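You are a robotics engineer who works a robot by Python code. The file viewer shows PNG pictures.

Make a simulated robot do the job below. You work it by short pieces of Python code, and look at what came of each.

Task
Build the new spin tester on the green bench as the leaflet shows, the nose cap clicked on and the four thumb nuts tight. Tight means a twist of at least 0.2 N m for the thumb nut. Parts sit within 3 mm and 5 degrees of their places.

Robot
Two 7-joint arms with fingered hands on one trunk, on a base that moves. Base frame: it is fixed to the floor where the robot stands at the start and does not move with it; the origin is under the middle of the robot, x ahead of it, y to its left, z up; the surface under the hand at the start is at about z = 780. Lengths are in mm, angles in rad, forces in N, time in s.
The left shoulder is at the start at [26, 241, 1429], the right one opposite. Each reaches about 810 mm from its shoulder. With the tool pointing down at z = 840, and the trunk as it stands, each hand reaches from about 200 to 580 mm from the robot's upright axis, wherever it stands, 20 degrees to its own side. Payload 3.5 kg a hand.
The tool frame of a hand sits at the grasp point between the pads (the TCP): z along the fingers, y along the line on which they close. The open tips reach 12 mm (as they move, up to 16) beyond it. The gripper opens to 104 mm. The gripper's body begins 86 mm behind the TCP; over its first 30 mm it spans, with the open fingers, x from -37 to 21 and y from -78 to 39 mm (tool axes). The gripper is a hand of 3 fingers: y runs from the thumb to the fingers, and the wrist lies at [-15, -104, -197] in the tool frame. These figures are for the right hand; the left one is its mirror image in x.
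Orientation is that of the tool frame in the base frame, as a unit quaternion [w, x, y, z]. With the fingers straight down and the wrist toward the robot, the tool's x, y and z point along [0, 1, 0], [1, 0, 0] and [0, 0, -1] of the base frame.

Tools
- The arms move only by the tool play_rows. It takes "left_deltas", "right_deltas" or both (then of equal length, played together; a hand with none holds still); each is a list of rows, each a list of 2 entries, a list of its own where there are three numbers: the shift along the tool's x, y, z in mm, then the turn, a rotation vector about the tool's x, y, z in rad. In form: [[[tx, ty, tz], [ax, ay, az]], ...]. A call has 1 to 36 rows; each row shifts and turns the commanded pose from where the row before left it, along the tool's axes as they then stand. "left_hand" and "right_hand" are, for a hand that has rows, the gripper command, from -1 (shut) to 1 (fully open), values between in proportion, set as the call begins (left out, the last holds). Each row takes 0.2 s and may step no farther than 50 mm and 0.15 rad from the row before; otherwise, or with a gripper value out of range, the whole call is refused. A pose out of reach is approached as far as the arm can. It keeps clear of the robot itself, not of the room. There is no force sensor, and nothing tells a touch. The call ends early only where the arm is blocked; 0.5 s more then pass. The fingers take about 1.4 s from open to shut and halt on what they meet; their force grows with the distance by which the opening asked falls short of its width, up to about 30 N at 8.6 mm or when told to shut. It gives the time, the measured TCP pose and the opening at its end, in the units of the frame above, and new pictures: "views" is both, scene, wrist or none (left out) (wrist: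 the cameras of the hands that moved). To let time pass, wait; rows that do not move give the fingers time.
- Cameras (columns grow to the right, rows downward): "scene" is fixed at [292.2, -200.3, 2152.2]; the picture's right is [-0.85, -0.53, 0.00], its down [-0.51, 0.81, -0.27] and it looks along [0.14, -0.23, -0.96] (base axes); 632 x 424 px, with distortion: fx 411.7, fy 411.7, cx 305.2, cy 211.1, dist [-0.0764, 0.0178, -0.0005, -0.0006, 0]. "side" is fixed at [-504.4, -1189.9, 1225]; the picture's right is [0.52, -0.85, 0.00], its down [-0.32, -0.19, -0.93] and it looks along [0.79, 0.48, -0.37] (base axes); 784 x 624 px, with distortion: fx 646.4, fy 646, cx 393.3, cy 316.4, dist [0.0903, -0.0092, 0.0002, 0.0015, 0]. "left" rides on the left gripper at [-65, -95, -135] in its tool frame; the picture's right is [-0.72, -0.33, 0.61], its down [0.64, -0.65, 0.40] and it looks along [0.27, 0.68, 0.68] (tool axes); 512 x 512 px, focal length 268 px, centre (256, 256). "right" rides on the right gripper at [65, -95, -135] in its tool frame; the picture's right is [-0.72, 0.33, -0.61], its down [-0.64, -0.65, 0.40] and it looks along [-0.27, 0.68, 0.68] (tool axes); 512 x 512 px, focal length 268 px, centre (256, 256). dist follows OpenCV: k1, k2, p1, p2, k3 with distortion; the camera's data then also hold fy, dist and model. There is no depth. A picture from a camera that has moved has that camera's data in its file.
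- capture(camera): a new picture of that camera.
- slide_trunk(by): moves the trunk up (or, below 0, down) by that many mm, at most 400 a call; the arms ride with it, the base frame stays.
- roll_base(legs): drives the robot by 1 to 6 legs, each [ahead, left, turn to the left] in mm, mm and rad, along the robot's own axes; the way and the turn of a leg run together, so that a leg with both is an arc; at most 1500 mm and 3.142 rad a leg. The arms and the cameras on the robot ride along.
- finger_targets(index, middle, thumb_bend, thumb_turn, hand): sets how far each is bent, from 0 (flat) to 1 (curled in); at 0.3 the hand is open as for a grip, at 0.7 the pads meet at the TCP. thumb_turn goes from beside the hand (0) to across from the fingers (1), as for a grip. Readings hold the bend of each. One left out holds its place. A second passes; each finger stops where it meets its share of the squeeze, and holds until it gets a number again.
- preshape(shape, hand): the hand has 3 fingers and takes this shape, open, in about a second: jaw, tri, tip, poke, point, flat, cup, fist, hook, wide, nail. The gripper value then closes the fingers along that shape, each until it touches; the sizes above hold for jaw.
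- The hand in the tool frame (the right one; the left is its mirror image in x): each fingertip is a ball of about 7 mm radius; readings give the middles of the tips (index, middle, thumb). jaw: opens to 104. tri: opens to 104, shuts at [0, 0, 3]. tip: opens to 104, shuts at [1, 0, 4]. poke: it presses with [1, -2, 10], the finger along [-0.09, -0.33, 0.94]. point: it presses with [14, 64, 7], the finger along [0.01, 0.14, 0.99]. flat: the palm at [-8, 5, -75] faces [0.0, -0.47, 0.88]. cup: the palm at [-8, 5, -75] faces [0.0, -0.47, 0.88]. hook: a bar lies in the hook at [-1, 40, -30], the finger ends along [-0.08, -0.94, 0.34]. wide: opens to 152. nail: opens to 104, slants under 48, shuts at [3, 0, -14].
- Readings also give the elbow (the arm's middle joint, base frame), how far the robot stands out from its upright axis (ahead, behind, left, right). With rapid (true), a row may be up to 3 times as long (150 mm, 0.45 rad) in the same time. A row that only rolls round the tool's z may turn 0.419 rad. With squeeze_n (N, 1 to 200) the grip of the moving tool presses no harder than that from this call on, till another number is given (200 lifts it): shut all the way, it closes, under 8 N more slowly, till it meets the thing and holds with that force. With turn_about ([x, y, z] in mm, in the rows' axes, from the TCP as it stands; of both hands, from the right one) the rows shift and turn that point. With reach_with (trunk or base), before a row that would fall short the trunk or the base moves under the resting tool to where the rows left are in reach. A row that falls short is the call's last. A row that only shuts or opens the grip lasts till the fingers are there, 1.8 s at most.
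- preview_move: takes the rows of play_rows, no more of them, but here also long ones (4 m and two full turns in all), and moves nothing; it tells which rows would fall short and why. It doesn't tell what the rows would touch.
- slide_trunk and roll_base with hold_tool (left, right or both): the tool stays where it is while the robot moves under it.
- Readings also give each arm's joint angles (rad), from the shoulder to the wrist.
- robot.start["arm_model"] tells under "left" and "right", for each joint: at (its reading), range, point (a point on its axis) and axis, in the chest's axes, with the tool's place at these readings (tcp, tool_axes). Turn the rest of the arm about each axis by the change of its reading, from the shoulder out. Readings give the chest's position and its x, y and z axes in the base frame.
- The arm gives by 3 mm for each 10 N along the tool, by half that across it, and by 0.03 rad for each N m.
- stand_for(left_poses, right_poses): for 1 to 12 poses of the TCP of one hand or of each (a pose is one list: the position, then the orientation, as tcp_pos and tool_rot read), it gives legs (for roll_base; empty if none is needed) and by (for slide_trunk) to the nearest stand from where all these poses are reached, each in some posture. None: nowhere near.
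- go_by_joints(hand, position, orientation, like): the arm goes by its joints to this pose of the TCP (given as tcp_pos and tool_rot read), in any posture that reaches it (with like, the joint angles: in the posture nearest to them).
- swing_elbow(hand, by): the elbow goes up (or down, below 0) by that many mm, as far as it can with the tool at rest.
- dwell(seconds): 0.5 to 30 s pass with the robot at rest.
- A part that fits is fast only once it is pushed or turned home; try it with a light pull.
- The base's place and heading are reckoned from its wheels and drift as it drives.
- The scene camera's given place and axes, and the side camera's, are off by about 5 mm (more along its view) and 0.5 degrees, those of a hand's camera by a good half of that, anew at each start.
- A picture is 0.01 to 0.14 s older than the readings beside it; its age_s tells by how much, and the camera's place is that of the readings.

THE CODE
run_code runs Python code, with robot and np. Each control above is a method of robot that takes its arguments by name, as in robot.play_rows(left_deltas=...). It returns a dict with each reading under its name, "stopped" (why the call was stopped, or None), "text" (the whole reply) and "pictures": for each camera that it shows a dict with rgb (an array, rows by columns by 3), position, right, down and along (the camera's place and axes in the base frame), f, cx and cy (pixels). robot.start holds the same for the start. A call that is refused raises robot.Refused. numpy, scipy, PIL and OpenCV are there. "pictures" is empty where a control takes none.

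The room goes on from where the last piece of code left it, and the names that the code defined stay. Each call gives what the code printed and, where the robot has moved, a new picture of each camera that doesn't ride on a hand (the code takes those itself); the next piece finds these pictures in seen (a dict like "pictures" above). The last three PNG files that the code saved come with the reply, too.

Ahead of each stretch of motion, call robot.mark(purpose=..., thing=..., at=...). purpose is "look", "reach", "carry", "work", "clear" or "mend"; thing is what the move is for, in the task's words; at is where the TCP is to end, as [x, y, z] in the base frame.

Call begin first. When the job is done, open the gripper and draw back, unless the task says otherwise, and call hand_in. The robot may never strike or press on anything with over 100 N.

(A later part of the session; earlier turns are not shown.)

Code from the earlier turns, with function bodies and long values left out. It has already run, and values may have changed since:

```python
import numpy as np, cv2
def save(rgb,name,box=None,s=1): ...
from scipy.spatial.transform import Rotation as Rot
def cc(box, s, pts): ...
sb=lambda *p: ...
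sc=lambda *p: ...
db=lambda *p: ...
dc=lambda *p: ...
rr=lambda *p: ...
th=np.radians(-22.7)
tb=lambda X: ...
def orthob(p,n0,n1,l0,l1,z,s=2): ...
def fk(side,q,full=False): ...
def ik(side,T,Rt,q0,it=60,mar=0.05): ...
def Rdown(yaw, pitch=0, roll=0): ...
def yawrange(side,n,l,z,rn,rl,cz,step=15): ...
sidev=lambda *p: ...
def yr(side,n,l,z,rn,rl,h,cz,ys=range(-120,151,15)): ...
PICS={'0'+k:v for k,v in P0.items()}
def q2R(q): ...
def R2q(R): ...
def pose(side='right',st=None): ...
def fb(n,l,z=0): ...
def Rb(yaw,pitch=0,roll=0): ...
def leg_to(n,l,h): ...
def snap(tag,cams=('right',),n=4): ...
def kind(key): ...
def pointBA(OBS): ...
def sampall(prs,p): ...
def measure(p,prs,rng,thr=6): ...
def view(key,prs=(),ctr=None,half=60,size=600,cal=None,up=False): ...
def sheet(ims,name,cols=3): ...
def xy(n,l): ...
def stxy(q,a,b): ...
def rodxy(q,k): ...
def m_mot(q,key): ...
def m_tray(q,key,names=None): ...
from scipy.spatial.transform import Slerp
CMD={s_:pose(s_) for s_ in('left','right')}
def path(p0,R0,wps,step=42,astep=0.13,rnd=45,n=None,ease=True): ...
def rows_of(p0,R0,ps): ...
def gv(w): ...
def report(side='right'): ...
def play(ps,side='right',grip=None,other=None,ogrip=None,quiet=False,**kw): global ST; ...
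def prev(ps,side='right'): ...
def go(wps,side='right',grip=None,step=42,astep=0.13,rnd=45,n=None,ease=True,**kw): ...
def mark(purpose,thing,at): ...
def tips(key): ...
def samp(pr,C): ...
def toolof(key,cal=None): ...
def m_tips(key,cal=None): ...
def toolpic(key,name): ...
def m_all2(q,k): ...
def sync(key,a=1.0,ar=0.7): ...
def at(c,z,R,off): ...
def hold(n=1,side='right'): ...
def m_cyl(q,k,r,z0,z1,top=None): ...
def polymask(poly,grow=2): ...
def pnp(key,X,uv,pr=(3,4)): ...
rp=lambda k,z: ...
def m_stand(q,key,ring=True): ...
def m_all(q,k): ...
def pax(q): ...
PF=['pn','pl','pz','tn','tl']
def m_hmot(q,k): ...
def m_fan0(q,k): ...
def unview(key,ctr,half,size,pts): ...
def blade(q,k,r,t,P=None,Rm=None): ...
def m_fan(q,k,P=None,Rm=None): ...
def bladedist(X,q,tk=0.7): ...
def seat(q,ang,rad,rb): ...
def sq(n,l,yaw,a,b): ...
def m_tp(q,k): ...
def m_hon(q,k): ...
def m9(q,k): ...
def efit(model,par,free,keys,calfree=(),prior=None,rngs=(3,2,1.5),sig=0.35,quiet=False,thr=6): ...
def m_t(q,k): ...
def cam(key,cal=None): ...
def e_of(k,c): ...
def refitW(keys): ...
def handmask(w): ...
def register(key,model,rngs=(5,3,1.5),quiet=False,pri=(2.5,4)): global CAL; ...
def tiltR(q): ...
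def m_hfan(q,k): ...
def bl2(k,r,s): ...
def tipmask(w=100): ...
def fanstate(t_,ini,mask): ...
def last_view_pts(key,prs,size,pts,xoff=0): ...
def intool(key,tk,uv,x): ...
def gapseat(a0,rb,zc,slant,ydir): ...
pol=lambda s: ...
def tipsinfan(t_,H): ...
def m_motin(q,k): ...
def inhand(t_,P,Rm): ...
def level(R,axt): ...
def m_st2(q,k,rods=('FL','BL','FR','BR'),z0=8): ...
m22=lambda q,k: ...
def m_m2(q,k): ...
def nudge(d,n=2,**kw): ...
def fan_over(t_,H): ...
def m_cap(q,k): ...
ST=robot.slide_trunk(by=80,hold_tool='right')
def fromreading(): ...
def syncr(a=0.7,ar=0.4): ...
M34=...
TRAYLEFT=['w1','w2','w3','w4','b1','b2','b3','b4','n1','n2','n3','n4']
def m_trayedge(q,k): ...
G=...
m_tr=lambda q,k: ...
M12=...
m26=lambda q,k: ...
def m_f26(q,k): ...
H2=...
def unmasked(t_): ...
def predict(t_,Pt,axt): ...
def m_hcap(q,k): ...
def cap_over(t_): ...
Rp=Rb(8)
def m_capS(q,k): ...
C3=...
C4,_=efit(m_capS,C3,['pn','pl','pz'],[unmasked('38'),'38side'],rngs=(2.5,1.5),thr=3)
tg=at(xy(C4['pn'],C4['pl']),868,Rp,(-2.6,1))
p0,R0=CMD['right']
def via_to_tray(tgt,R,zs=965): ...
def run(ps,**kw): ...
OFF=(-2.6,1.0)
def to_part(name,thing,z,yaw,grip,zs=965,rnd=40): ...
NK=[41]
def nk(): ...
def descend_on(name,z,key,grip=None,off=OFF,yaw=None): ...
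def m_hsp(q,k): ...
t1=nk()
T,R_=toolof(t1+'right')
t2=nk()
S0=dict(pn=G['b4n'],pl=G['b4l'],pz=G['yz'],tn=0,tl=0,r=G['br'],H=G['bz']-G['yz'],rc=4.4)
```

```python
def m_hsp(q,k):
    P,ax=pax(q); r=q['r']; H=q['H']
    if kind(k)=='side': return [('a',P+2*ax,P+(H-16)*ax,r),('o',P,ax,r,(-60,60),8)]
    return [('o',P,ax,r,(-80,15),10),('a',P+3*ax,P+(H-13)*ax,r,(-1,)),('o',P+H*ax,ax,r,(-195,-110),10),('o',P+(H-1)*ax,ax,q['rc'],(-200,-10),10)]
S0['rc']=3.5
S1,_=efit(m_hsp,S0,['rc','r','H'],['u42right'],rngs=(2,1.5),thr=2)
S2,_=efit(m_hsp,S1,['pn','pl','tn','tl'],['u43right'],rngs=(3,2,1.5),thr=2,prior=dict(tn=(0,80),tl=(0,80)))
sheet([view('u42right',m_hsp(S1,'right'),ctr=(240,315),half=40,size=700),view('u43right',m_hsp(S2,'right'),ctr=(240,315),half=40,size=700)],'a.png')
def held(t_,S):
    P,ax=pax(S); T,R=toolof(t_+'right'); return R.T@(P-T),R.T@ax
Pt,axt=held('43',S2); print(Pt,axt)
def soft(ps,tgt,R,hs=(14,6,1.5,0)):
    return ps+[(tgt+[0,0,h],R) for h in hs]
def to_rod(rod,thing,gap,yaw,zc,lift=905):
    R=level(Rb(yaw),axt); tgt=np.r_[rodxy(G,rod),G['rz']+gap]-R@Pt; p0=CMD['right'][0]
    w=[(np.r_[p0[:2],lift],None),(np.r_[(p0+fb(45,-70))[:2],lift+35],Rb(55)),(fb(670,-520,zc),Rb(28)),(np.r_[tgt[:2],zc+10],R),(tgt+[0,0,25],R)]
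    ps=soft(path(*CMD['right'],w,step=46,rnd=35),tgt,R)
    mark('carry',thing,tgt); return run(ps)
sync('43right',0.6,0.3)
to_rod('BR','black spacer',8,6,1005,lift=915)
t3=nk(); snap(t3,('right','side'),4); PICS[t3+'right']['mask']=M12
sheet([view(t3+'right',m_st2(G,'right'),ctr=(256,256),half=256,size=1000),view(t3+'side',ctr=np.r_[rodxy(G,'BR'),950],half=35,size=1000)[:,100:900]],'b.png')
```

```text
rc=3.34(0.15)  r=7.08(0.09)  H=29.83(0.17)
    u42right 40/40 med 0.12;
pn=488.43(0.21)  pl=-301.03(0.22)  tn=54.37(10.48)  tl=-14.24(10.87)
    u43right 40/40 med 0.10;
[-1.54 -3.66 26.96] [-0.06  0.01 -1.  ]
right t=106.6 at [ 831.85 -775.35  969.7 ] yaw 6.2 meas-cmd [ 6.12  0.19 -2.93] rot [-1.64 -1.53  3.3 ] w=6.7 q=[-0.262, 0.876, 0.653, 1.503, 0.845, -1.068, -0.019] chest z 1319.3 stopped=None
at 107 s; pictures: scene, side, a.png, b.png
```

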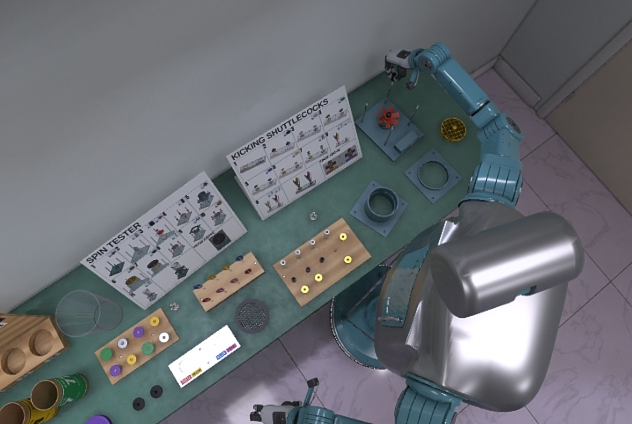

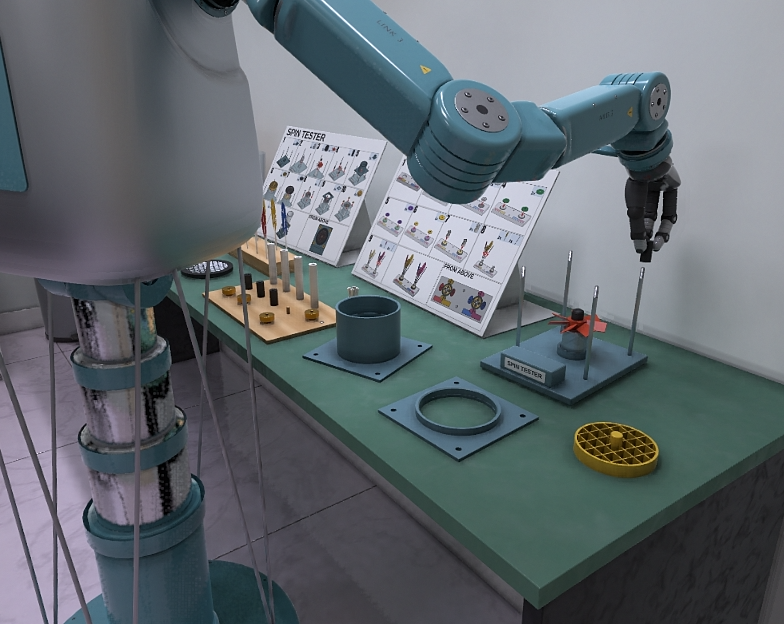

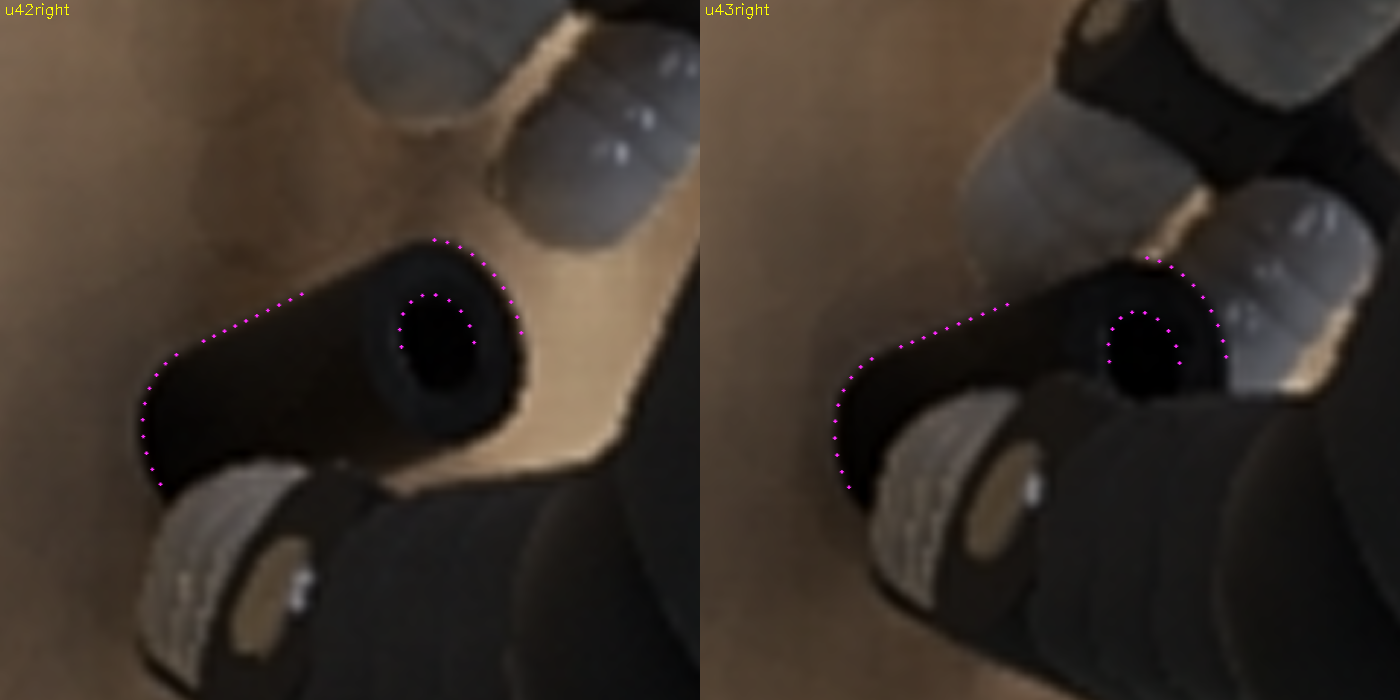

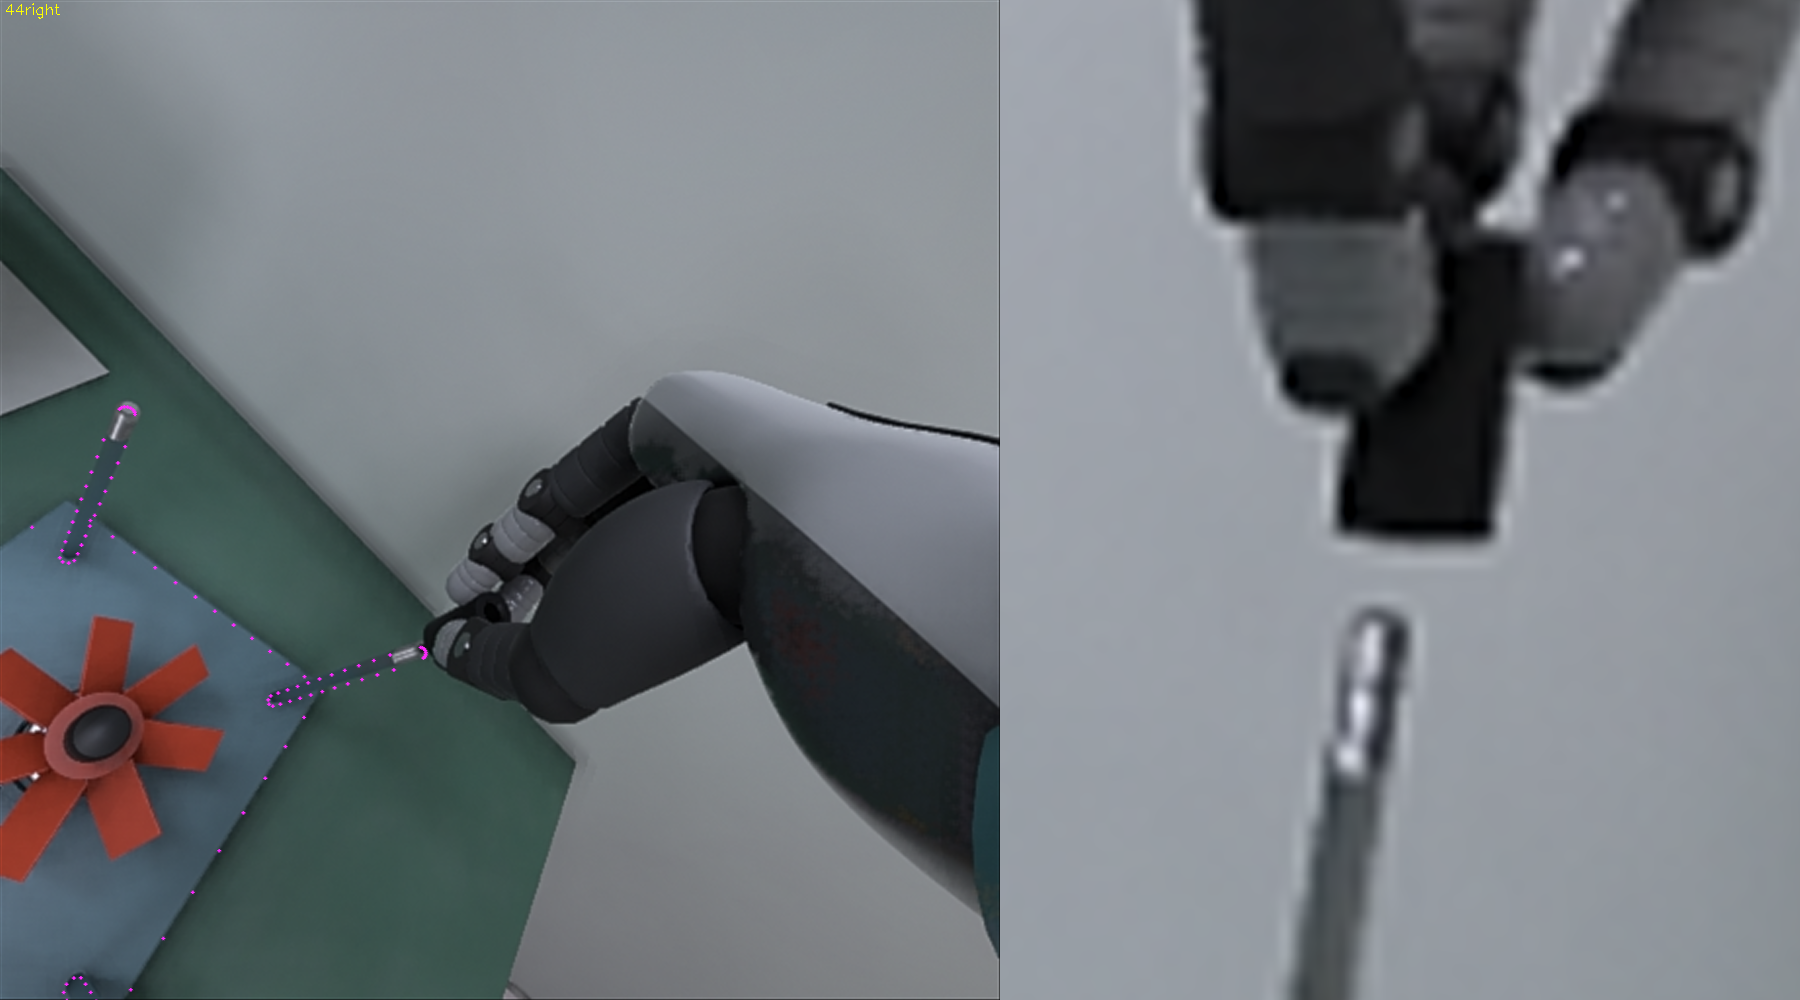

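```python
STZ0=[8]
def m_reg(q,k): return m_st2(q,k,z0=STZ0[0])
def rodfit(t_,rod,zlo=880):
    n0,l0=tb(np.r_[rodxy(G,rod),0])[:2]
    def m(q,k): return [('s',*xy(q['n'],q['l']),2.9,zlo,G['rz']-18)]
    q,_=efit(m,dict(n=n0,l=l0),['n','l'],[t_+'right',t_+'side'],rngs=(1.5,),prior=dict(n=(n0,.4),l=(l0,.4)),quiet=True)
    print('rod',rod,np.array([n0,l0]),'->',np.array([q['n'],q['l']])); return np.array([q['n'],q['l']])
def sp_over(rod,S,t_=None,model=None,mask=None,side=True,zlo=880):
    global Pt,axt
    model=model or m_hsp
    if t_ is None: t_=nk(); snap(t_,('right','side'),3)
    PICS[t_+'right']['mask']=M12 if mask is None else mask
    register(t_+'right',m_reg,rngs=(4,2,1.5))
    S=dict(S,**predict(t_,Pt,axt)); pr=dict(tn=(S['tn'],40),tl=(S['tl'],40),pz=(S['pz'],1.0))
    S,_=efit(model,S,PF,[unmasked(t_)]+([t_+'side'] if side else []),rngs=(3,2,1.5),thr=2.5,prior=pr)
    Pt,axt=held(t_,S); c=rodfit(t_,rod,zlo)
    err=c-[S['pn'],S['pl']]; print('to go',err,'gap',round(S['pz']-G['rz'],1))
    P,ax=pax(S)
    sheet([view('u'+t_+'right',model(S,'right'),ctr=P+ax*S['H']*.4,half=45,size=700),view(t_+'side',model(S,'side'),ctr=P+ax*5,half=25,size=700)],'a.png')
    return t_,S,err
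t3,S3,err=sp_over('BR',S2,t3)
```

```text
44right 79/164 med 0.12;
e [-0.75  1.7  -0.41 -0.61 -0.67  0.07] tcp [ 828.57 -774.34  972.54]
from hand [ 825.62 -777.85  945.67] [ -2.74   3.26 999.99]
pn=825.07(0.26)  pl=-779.13(0.15)  pz=946.22(0.27)  tn=66.11(13.48)  tl=58.35(8.99)
    u44right 40/40 med 0.12;    44side 28/28 med 0.22;
rod BR [ 822.67 -778.93] -> [ 822.63 -778.94]
to go [-2.44  0.19] gap 8.5
at 107 s; pictures: a.png
```

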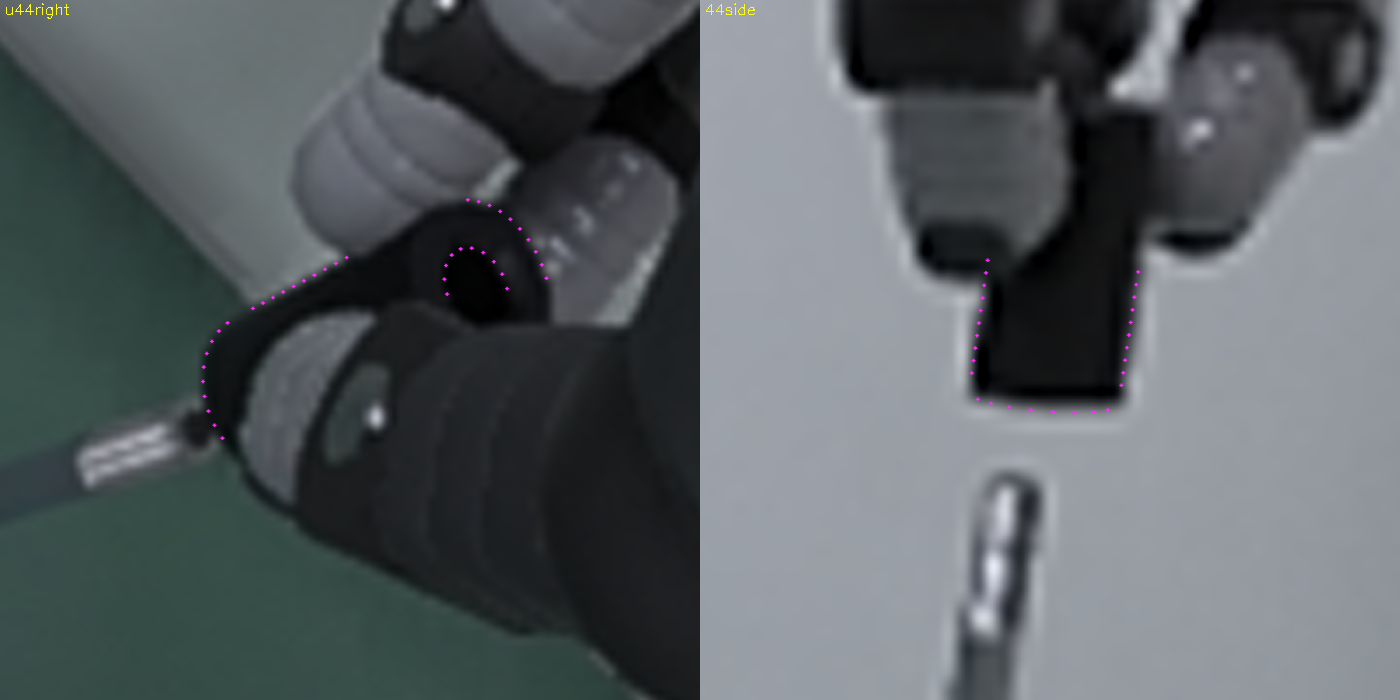

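```python
print({k:round(float(v),2) for k,v in G.items()})
print(S3,Pt,axt,err,OFF,TRAYLEFT,STZ0,PF,S1)
print(tb(CMD['right'][0]),tb(toolof('44right')[0]),tb(fromreading()[0]))
print({k:v for k,v in ST.items() if k not in('pictures','arm_model','text')})
save(PICS['44right']['rgb'],'a.png',s=2); save(PICS['44side']['rgb'],'b.png',s=2)
```

```text
{'sn': 757.14, 'sl': -725.39, 'syaw': 5.75, 'hs': 59.84, 'sz': 797.07, 'rr': 2.9, 'rz': 937.77, 'ro': 23.55, 'ri': 19.78, 'rgz': 808.22, 'sf': 138.32, 'sb': 78.92, 'sw': 79.29, 'mn': 756.9, 'ml': -725.85, 'mr': 18.1, 'mz': 840.49, 'msr': 2.92, 'msz': 865.0, 'tz': 784.16, 'yz': 790.83, 'wr': 7.49, 'wi': 3.44, 'wz': 874.87, 'br': 7.21, 'bi': 3.55, 'bz': 820.06, 'nr': 12.39, 'ni': 3.09, 'nz': 804.28, 'cn': 444.74, 'cl': -255.41, 'cr': 8.61, 'cz': 803.75, 'w1n': 544.82, 'w1l': -132.67, 'w2n': 544.51, 'w2l': -188.66, 'w3n': 544.3, 'w3l': -244.67, 'w4n': 544.08, 'w4l': -300.75, 'b1n': 489.91, 'b1l': -132.28, 'b2n': 489.61, 'b2l': -188.41, 'b3n': 489.33, 'b3l': -244.46, 'b4n': 489.05, 'b4l': -300.47, 'n1n': 443.83, 'n1l': -143.73, 'n2n': 449.0, 'n2l': -201.87, 'n3n': 440.45, 'n3l': -314.46, 'n4n': 511.14, 'n4l': -347.59, 'fr': 7.11, 'thr': 7.5, 'f0x': 0.92, 'f0y': 0.26, 'f0z': 0.12, 'f1x': -0.29, 'f1y': -0.72, 'f1z': 0.39, 'f2x': -0.61, 'f2y': 0.55, 'f2z': -0.39, 'rtr': 1.97, 'pn': 503.76, 'pl': -744.44, 'pyaw': 4.07, 'pz': 788.9, 'phr': 3.68, 'pw': 74.67, 'pro': 55.3, 'pri': 51.03, 'prz': 797.55, 'hn': 596.32, 'hl': -917.99, 'kz': 811.06, 'kr': 6.84, 'hz': 799.89, 'hor': 46.15, 'fn': 459.49, 'fl': -902.43, 'fz': 797.3, 'hr': 13.94, 'fhi': 3.11, 'ph': 31.14, 'R': 41.76, 'ch': 16.95, 'al': 32.1, 'dz': -6.22, 'yn': 486.61, 'yl': -245.51, 'yyaw': -0.25, 'ya': 82.22, 'yb': 142.37}
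{'pn': np.float64(825.065692774418), 'pl': np.float64(-779.1333057700381), 'pz': np.float64(946.2238068864372), 'tn': np.float64(66.11427303304242), 'tl': np.float64(58.34515866357326), 'r': np.float64(7.081098819187218), 'H': np.float64(29.82993911925934), 'rc': np.float64(3.343127588180314)} [-2.79 -4.34 26.48] [-0.01  0.08 -1.  ] [-2.44  0.19] (-2.6, 1.0) ['w1', 'w2', 'w3', 'w4', 'b1', 'b2', 'b3', 'n1', 'n2', 'n3', 'n4'] [8] ['pn', 'pl', 'pz', 'tn', 'tl'] {'pn': np.float64(489.04948388524735), 'pl': np.float64(-300.46704522056683), 'pz': np.float64(790.8300313278971), 'tn': 0, 'tl': 0, 'r': np.float64(7.081098819187218), 'H': np.float64(29.82993911925934), 'rc': np.float64(3.343127588180314)}
[ 825.72 -775.53  972.63] [ 828.57 -774.34  972.54] [ 829.65 -775.39  973.09]
{'stopped': None, 'clock': 106.6, 'left_tcp_pos': [245.4, 16.7, 927.3], 'left_tool_rot': [0.001, 0.428, 0.904, 0.001], 'left_width': 103.4, 'left_shape': 'jaw', 'left_bend': [0.3, 0.3, 0.3, 0.97], 'left_fingertips': [[-6.4, 58.4, 3.7], [12.2, 59.5, 3.3], [-0.6, -58.6, 1.9]], 'left_joint angles': [-0.429, 0.281, 0.379, 2.342, 0.168, -1.335, 0.435], 'left_elbow': [-107.7, -113.7, 1050.8], 'right_tcp_pos': [468.2, -1036.3, 969.7], 'right_tool_rot': [0.022, 0.801, 0.598, -0.02], 'right_width': 6.7, 'right_shape': 'jaw', 'right_bend': [0.7, 0.7, 0.63, 1.0], 'right_fingertips': [[5.7, 4.7, 4.4], [-11.2, 6.8, 4.2], [0.0, -15.8, 1.6]], 'right_joint angles': [-0.262, 0.876, 0.653, 1.503, 0.845, -1.068, -0.019], 'right_elbow': [104.2, -908.4, 1141.7], "right joints allow a turn about the tool's z of": [2.443, -1.222], 'trunk travel left (down, up)': [-414.0, 340.0], 'robot x, y, heading': [19.7, -431.9, 0.169], 'stands out': [386.0, 240.0, 458.0, 709.0], 'chest position': [40.1, -427.5, 1319.3], 'chest axes': [[0.9846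, 0.166, -0.0546], [-0.1663, 0.9861, 0.0], [0.0538, 0.0091, 0.9985]]}
at 107 s; pictures: a.png, b.png
```

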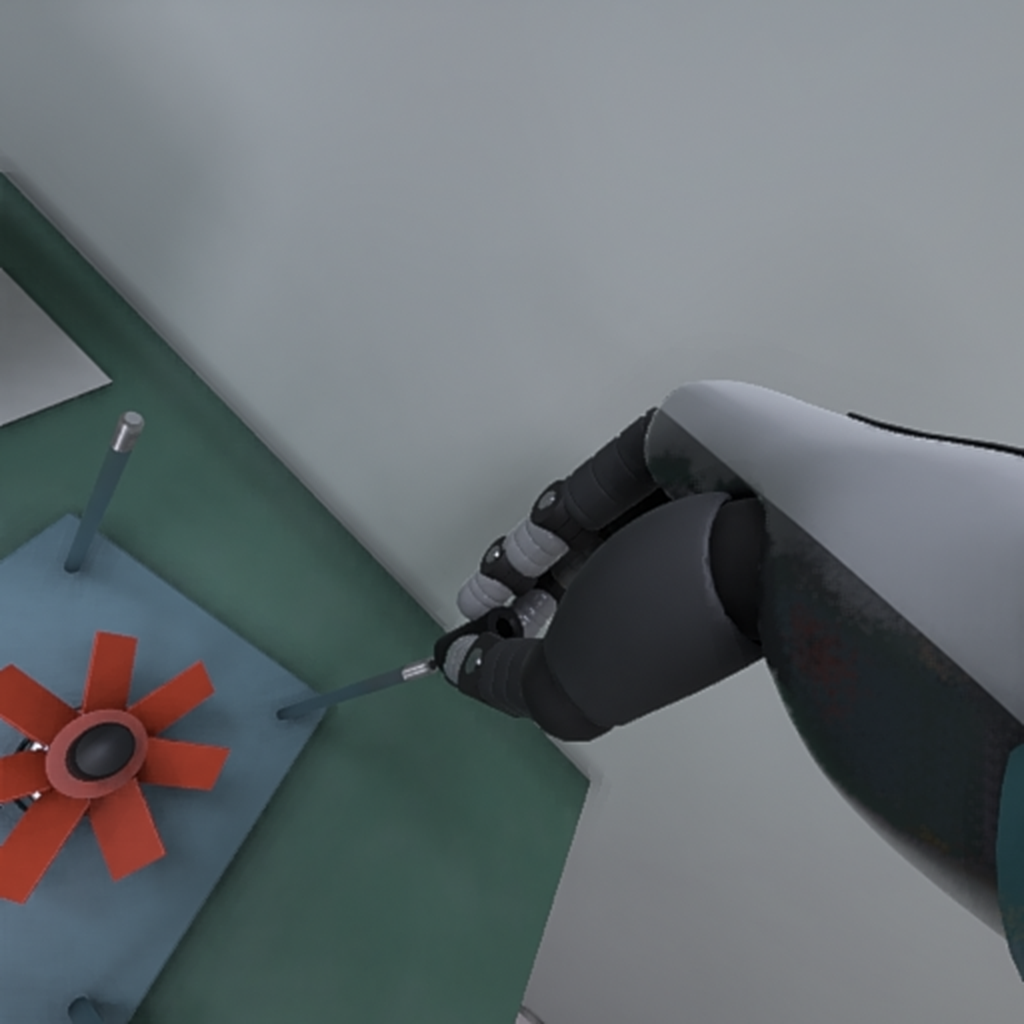

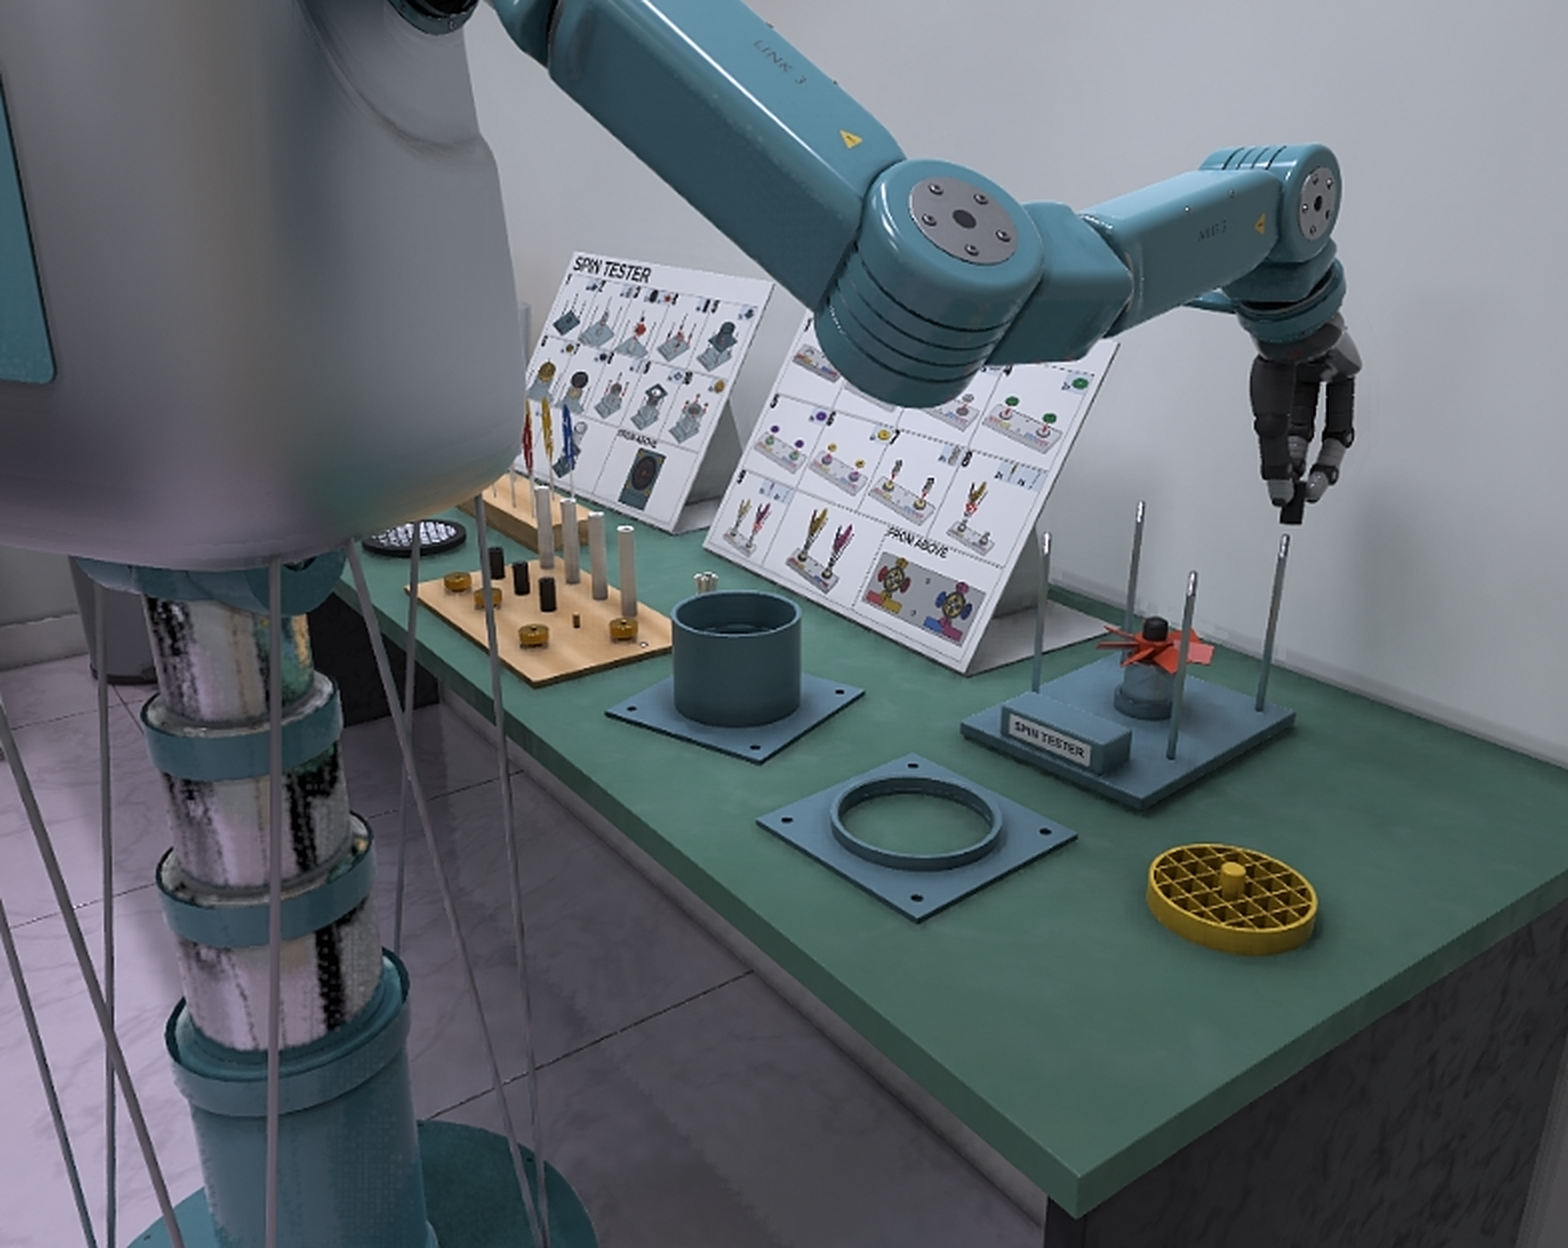

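```python
def align_to(t_,S,err,gap,lev=1.0,n=3,zref=None):
    """move so that the held part's bottom point goes by err and to the gap above zref, levelled"""
    sync(t_+'right',1,1); p0,R0=CMD['right']; B=p0+R0@Pt
    R1=level(R0,axt); R1=Rot.from_rotvec(lev*Rot.from_matrix(R1@R0.T).as_rotvec()).as_matrix()@R0
    B1=B+fb(err[0],err[1]); B1[2]=(G['rz'] if zref is None else zref)+gap
    sl=Slerp([0,1],Rot.from_matrix(np.array([R0,R1]))); ps=[]
    for i in range(n):
        f=min(1,(i+1)/max(n-1,1)); g=(i+1)/n; R=sl(f).as_matrix(); b=B+(B1-B)*[f,f,g]; ps.append((b-R@Pt,R))
    mark('carry',THING,ps[-1][0]); return play(ps)
THING='black spacer'
align_to('44',S3,err,2.5,0.85,4)
t3,S3,err=sp_over('BR',S3)
```

```text
right t=107.7 at [ 827.08 -776.91  963.8 ] yaw 6.2 meas-cmd [ 2.43 -1.44 -3.14] rot [3.01 1.79 0.05] w=6.7 q=[-0.295, 0.819, 0.71, 1.511, 0.885, -1.004, -0.072] chest z 1319.3 stopped=None

    45right 72/164 med 0.11;
e [ 0.42  1.33 -0.66  0.45  0.29  1.35] tcp [ 824.7  -776.28  966.7 ]
from hand [ 822.6  -779.72  940.03] [ 12.54   7.37 999.89]
pn=822.39(0.27)  pl=-779.82(0.15)  pz=940.15(0.30)  tn=18.42(13.53)  tl=14.59(8.93)
    u45right 40/40 med 0.11;    45side 28/28 med 0.36;
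rod BR [ 822.67 -778.93] -> [ 822.64 -778.93]
to go [0.25 0.89] gap 2.4
at 108 s; pictures: scene, side, a.png
```

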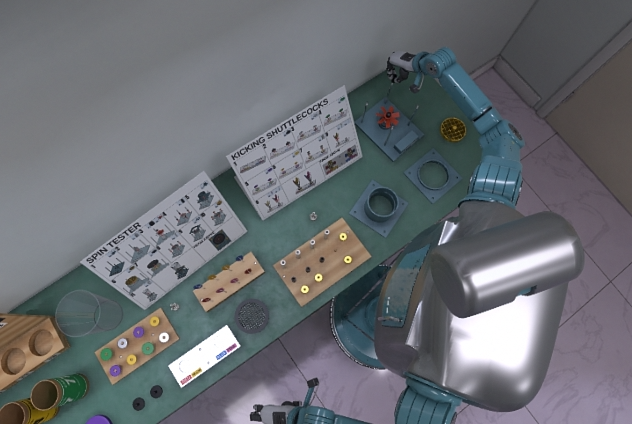

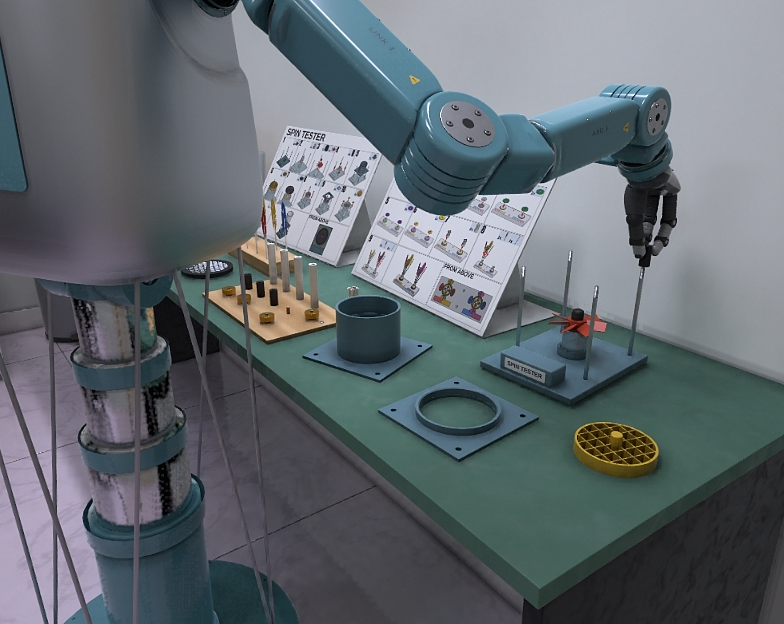

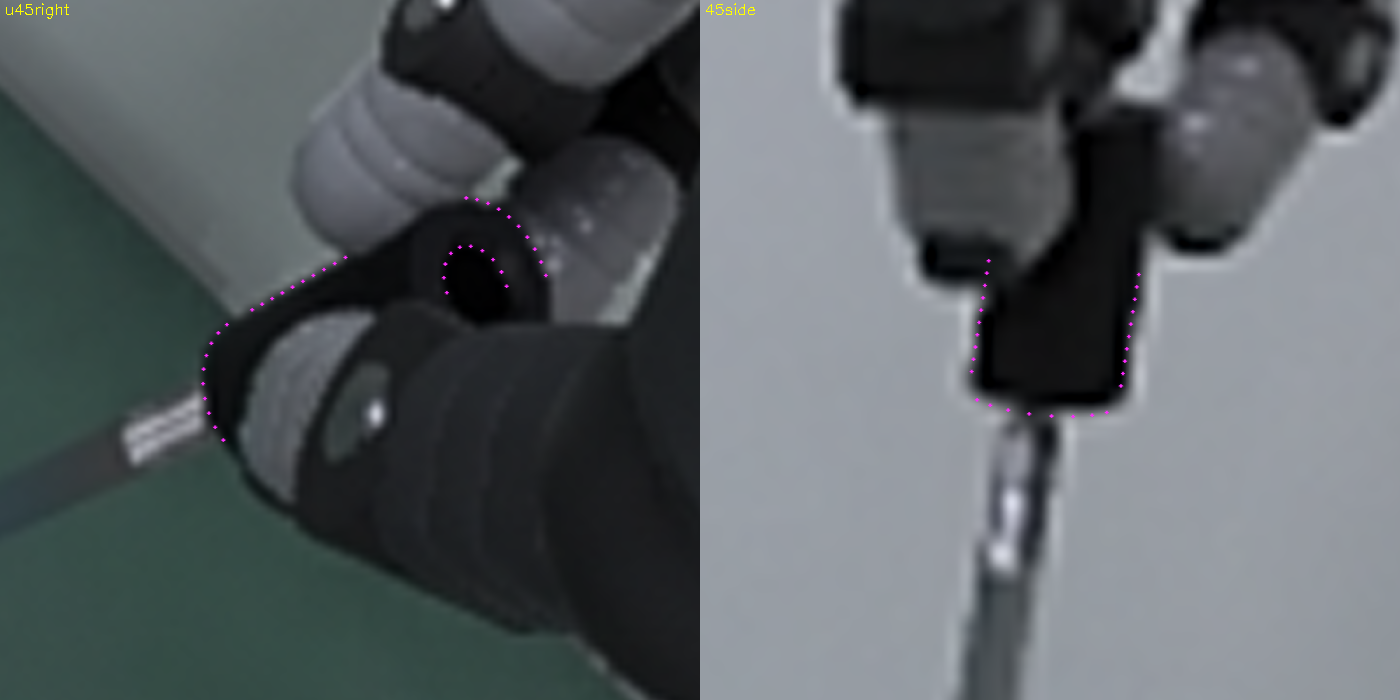

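```python
def sink(t_,err,ds,purpose='carry'):
    sync(t_+'right',1,1); p0,R0=CMD['right']; e=fb(err[0],err[1])
    ps=[(p0+e-[0,0,d],R0) for d in ds]; mark(purpose,THING,ps[-1][0]); return play(ps)
sink(t3,err,(1,4,8,14))
t3,S3,err=sp_over('BR',S3,zlo=850); print(Pt,axt)
```

```text
right t=108.8 at [ 827.94 -774.81  949.6 ] yaw 6.1 meas-cmd [ 2.99  0.57 -3.1 ] rot [ 2.76  0.86 -3.48] w=6.7 q=[-0.283, 0.801, 0.684, 1.487, 0.874, -0.972, -0.082] chest z 1319.3 stopped=None

    46right 72/164 med 0.12;
e [-0.8   0.24 -0.28  1.08 -0.15  0.61] tcp [ 824.57 -774.65  952.71]
from hand [ 822.21 -778.13  926.16] [ 20.32  12.16 999.72]
pn=822.23(0.25)  pl=-778.23(0.14)  pz=926.19(0.26)  tn=19.93(13.02)  tl=13.93(8.82)
    u46right 40/40 med 0.14;    46side 28/28 med 0.17;
rod BR [ 822.67 -778.93] -> [ 822.63 -778.93]
to go [ 0.41 -0.69] gap -11.6
[-2.97 -4.55 26.31] [-0.    0.09 -1.  ]
at 109 s; pictures: scene, side, a.png
```

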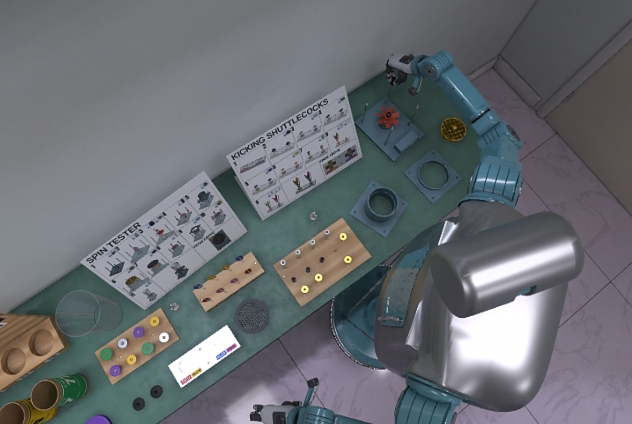

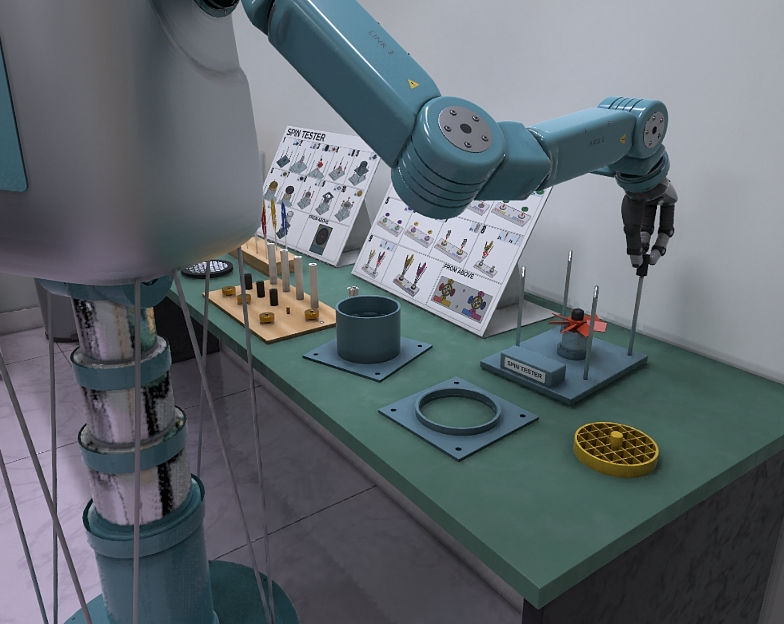

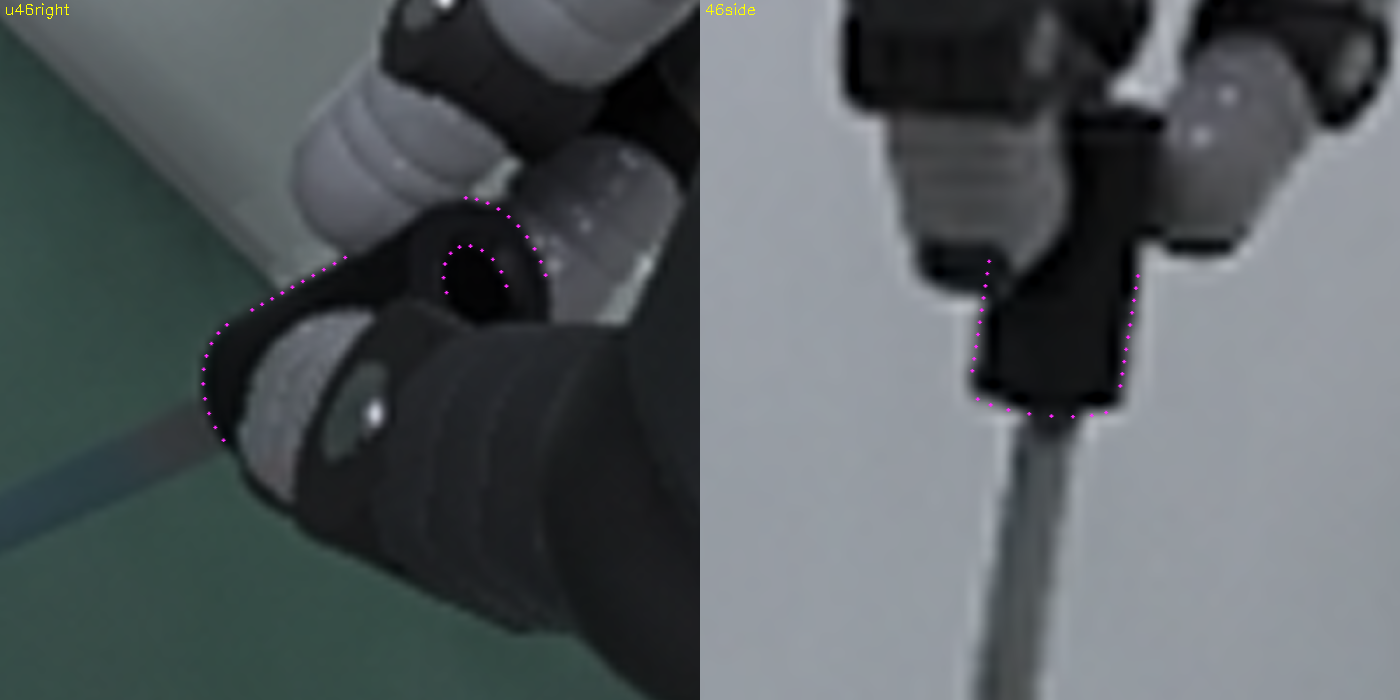

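```python
def slide_down(t_,err,ztcp):
    sync(t_+'right',1,1); p0,R0=CMD['right']; tgt=np.r_[(p0+fb(err[0],err[1]))[:2],ztcp]
    mark('carry',THING,tgt); return run(path(p0,R0,[(tgt,R0)],step=22))
slide_down(t3,err*0.7,871)
t=nk(); snap(t,('right','side'),2)
sheet([view(t+'side',[],ctr=CMD['right'][0]+[0,0,35],half=60,size=700),view(t+'right',[],ctr=(256,300),half=120,size=700)],'a.png')
```

```text
right t=110.3 at [ 826.68 -776.21  866.6 ] yaw 6.1 meas-cmd [ 1.82 -1.07 -4.4 ] rot [-0.72 -2.8  -1.57] w=5.1 q=[-0.183, 0.73, 0.546, 1.253, 0.887, -0.766, -0.232] chest z 1319.3 stopped=None
at 110 s; pictures: scene, side, a.png
```

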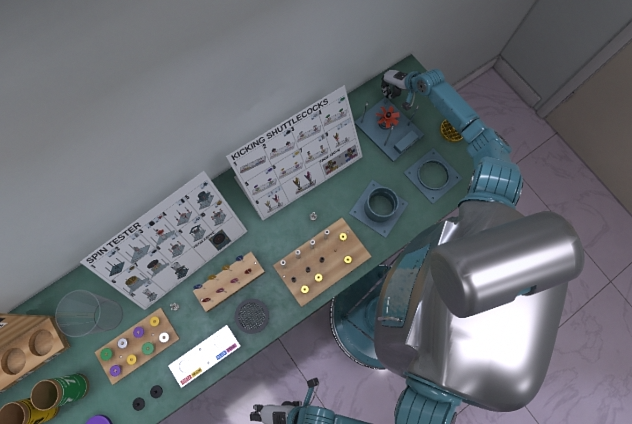

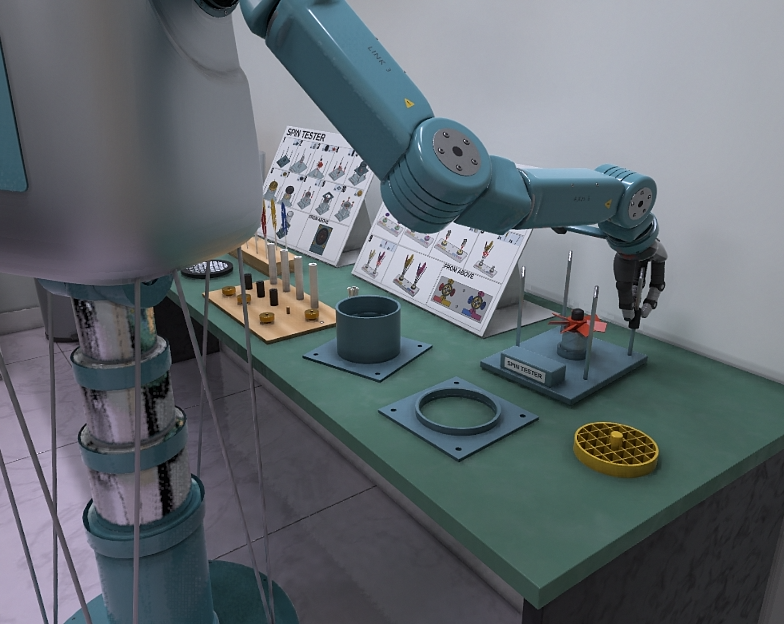

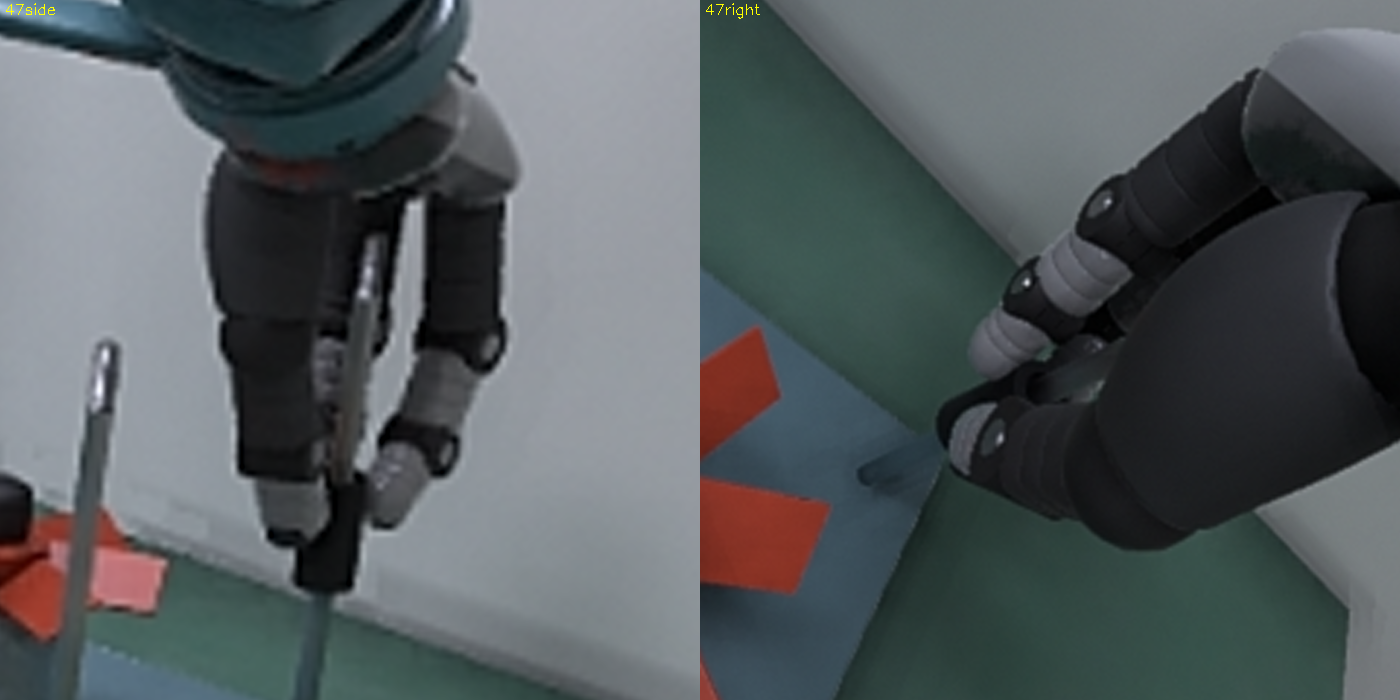

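```python
def release_rise(w=30,z=975,n=3):
    p0,R0=CMD['right']; mark('clear',THING,np.r_[p0[:2],z])
    play(hold(1),grip=gv(w),quiet=True)
def to_part(name,thing,z,yaw,grip,zs=965,rnd=30):
    R=Rb(yaw); tgt=at(xy(G[name+'n'],G[name+'l']),z,R,OFF); p0,R0=CMD['right']
    w=[(np.r_[p0[:2],zs+22],R0)]+via_to_tray(tgt,R,zs)[1:-1]+[(tgt+[0,0,14],R)]
    ps=soft(path(p0,R0,w,step=46,rnd=rnd),tgt,R,(6,1.5,0))
    k=next(i for i,(p,_) in enumerate(ps) if np.linalg.norm((p-p0)[:2])>3)
    print('leaves the rod axis at z',ps[k-1][0][2].round(),ps[k][0].round()-np.r_[p0[:2],0].round(),len(ps))
    mark('reach',thing,tgt); return run(ps,grip=grip)
release_rise(32)
print(ST['right_width'],ST['clock'])
t=nk(); snap(t,('right','side'),2)
sheet([view(t+'side',[],ctr=CMD['right'][0]+[0,0,0],half=60,size=700),view(t+'right',[],ctr=(256,300),half=120,size=700)],'a.png')
```

```text
31.8 111.8
at 112 s; pictures: scene, side, a.png
```

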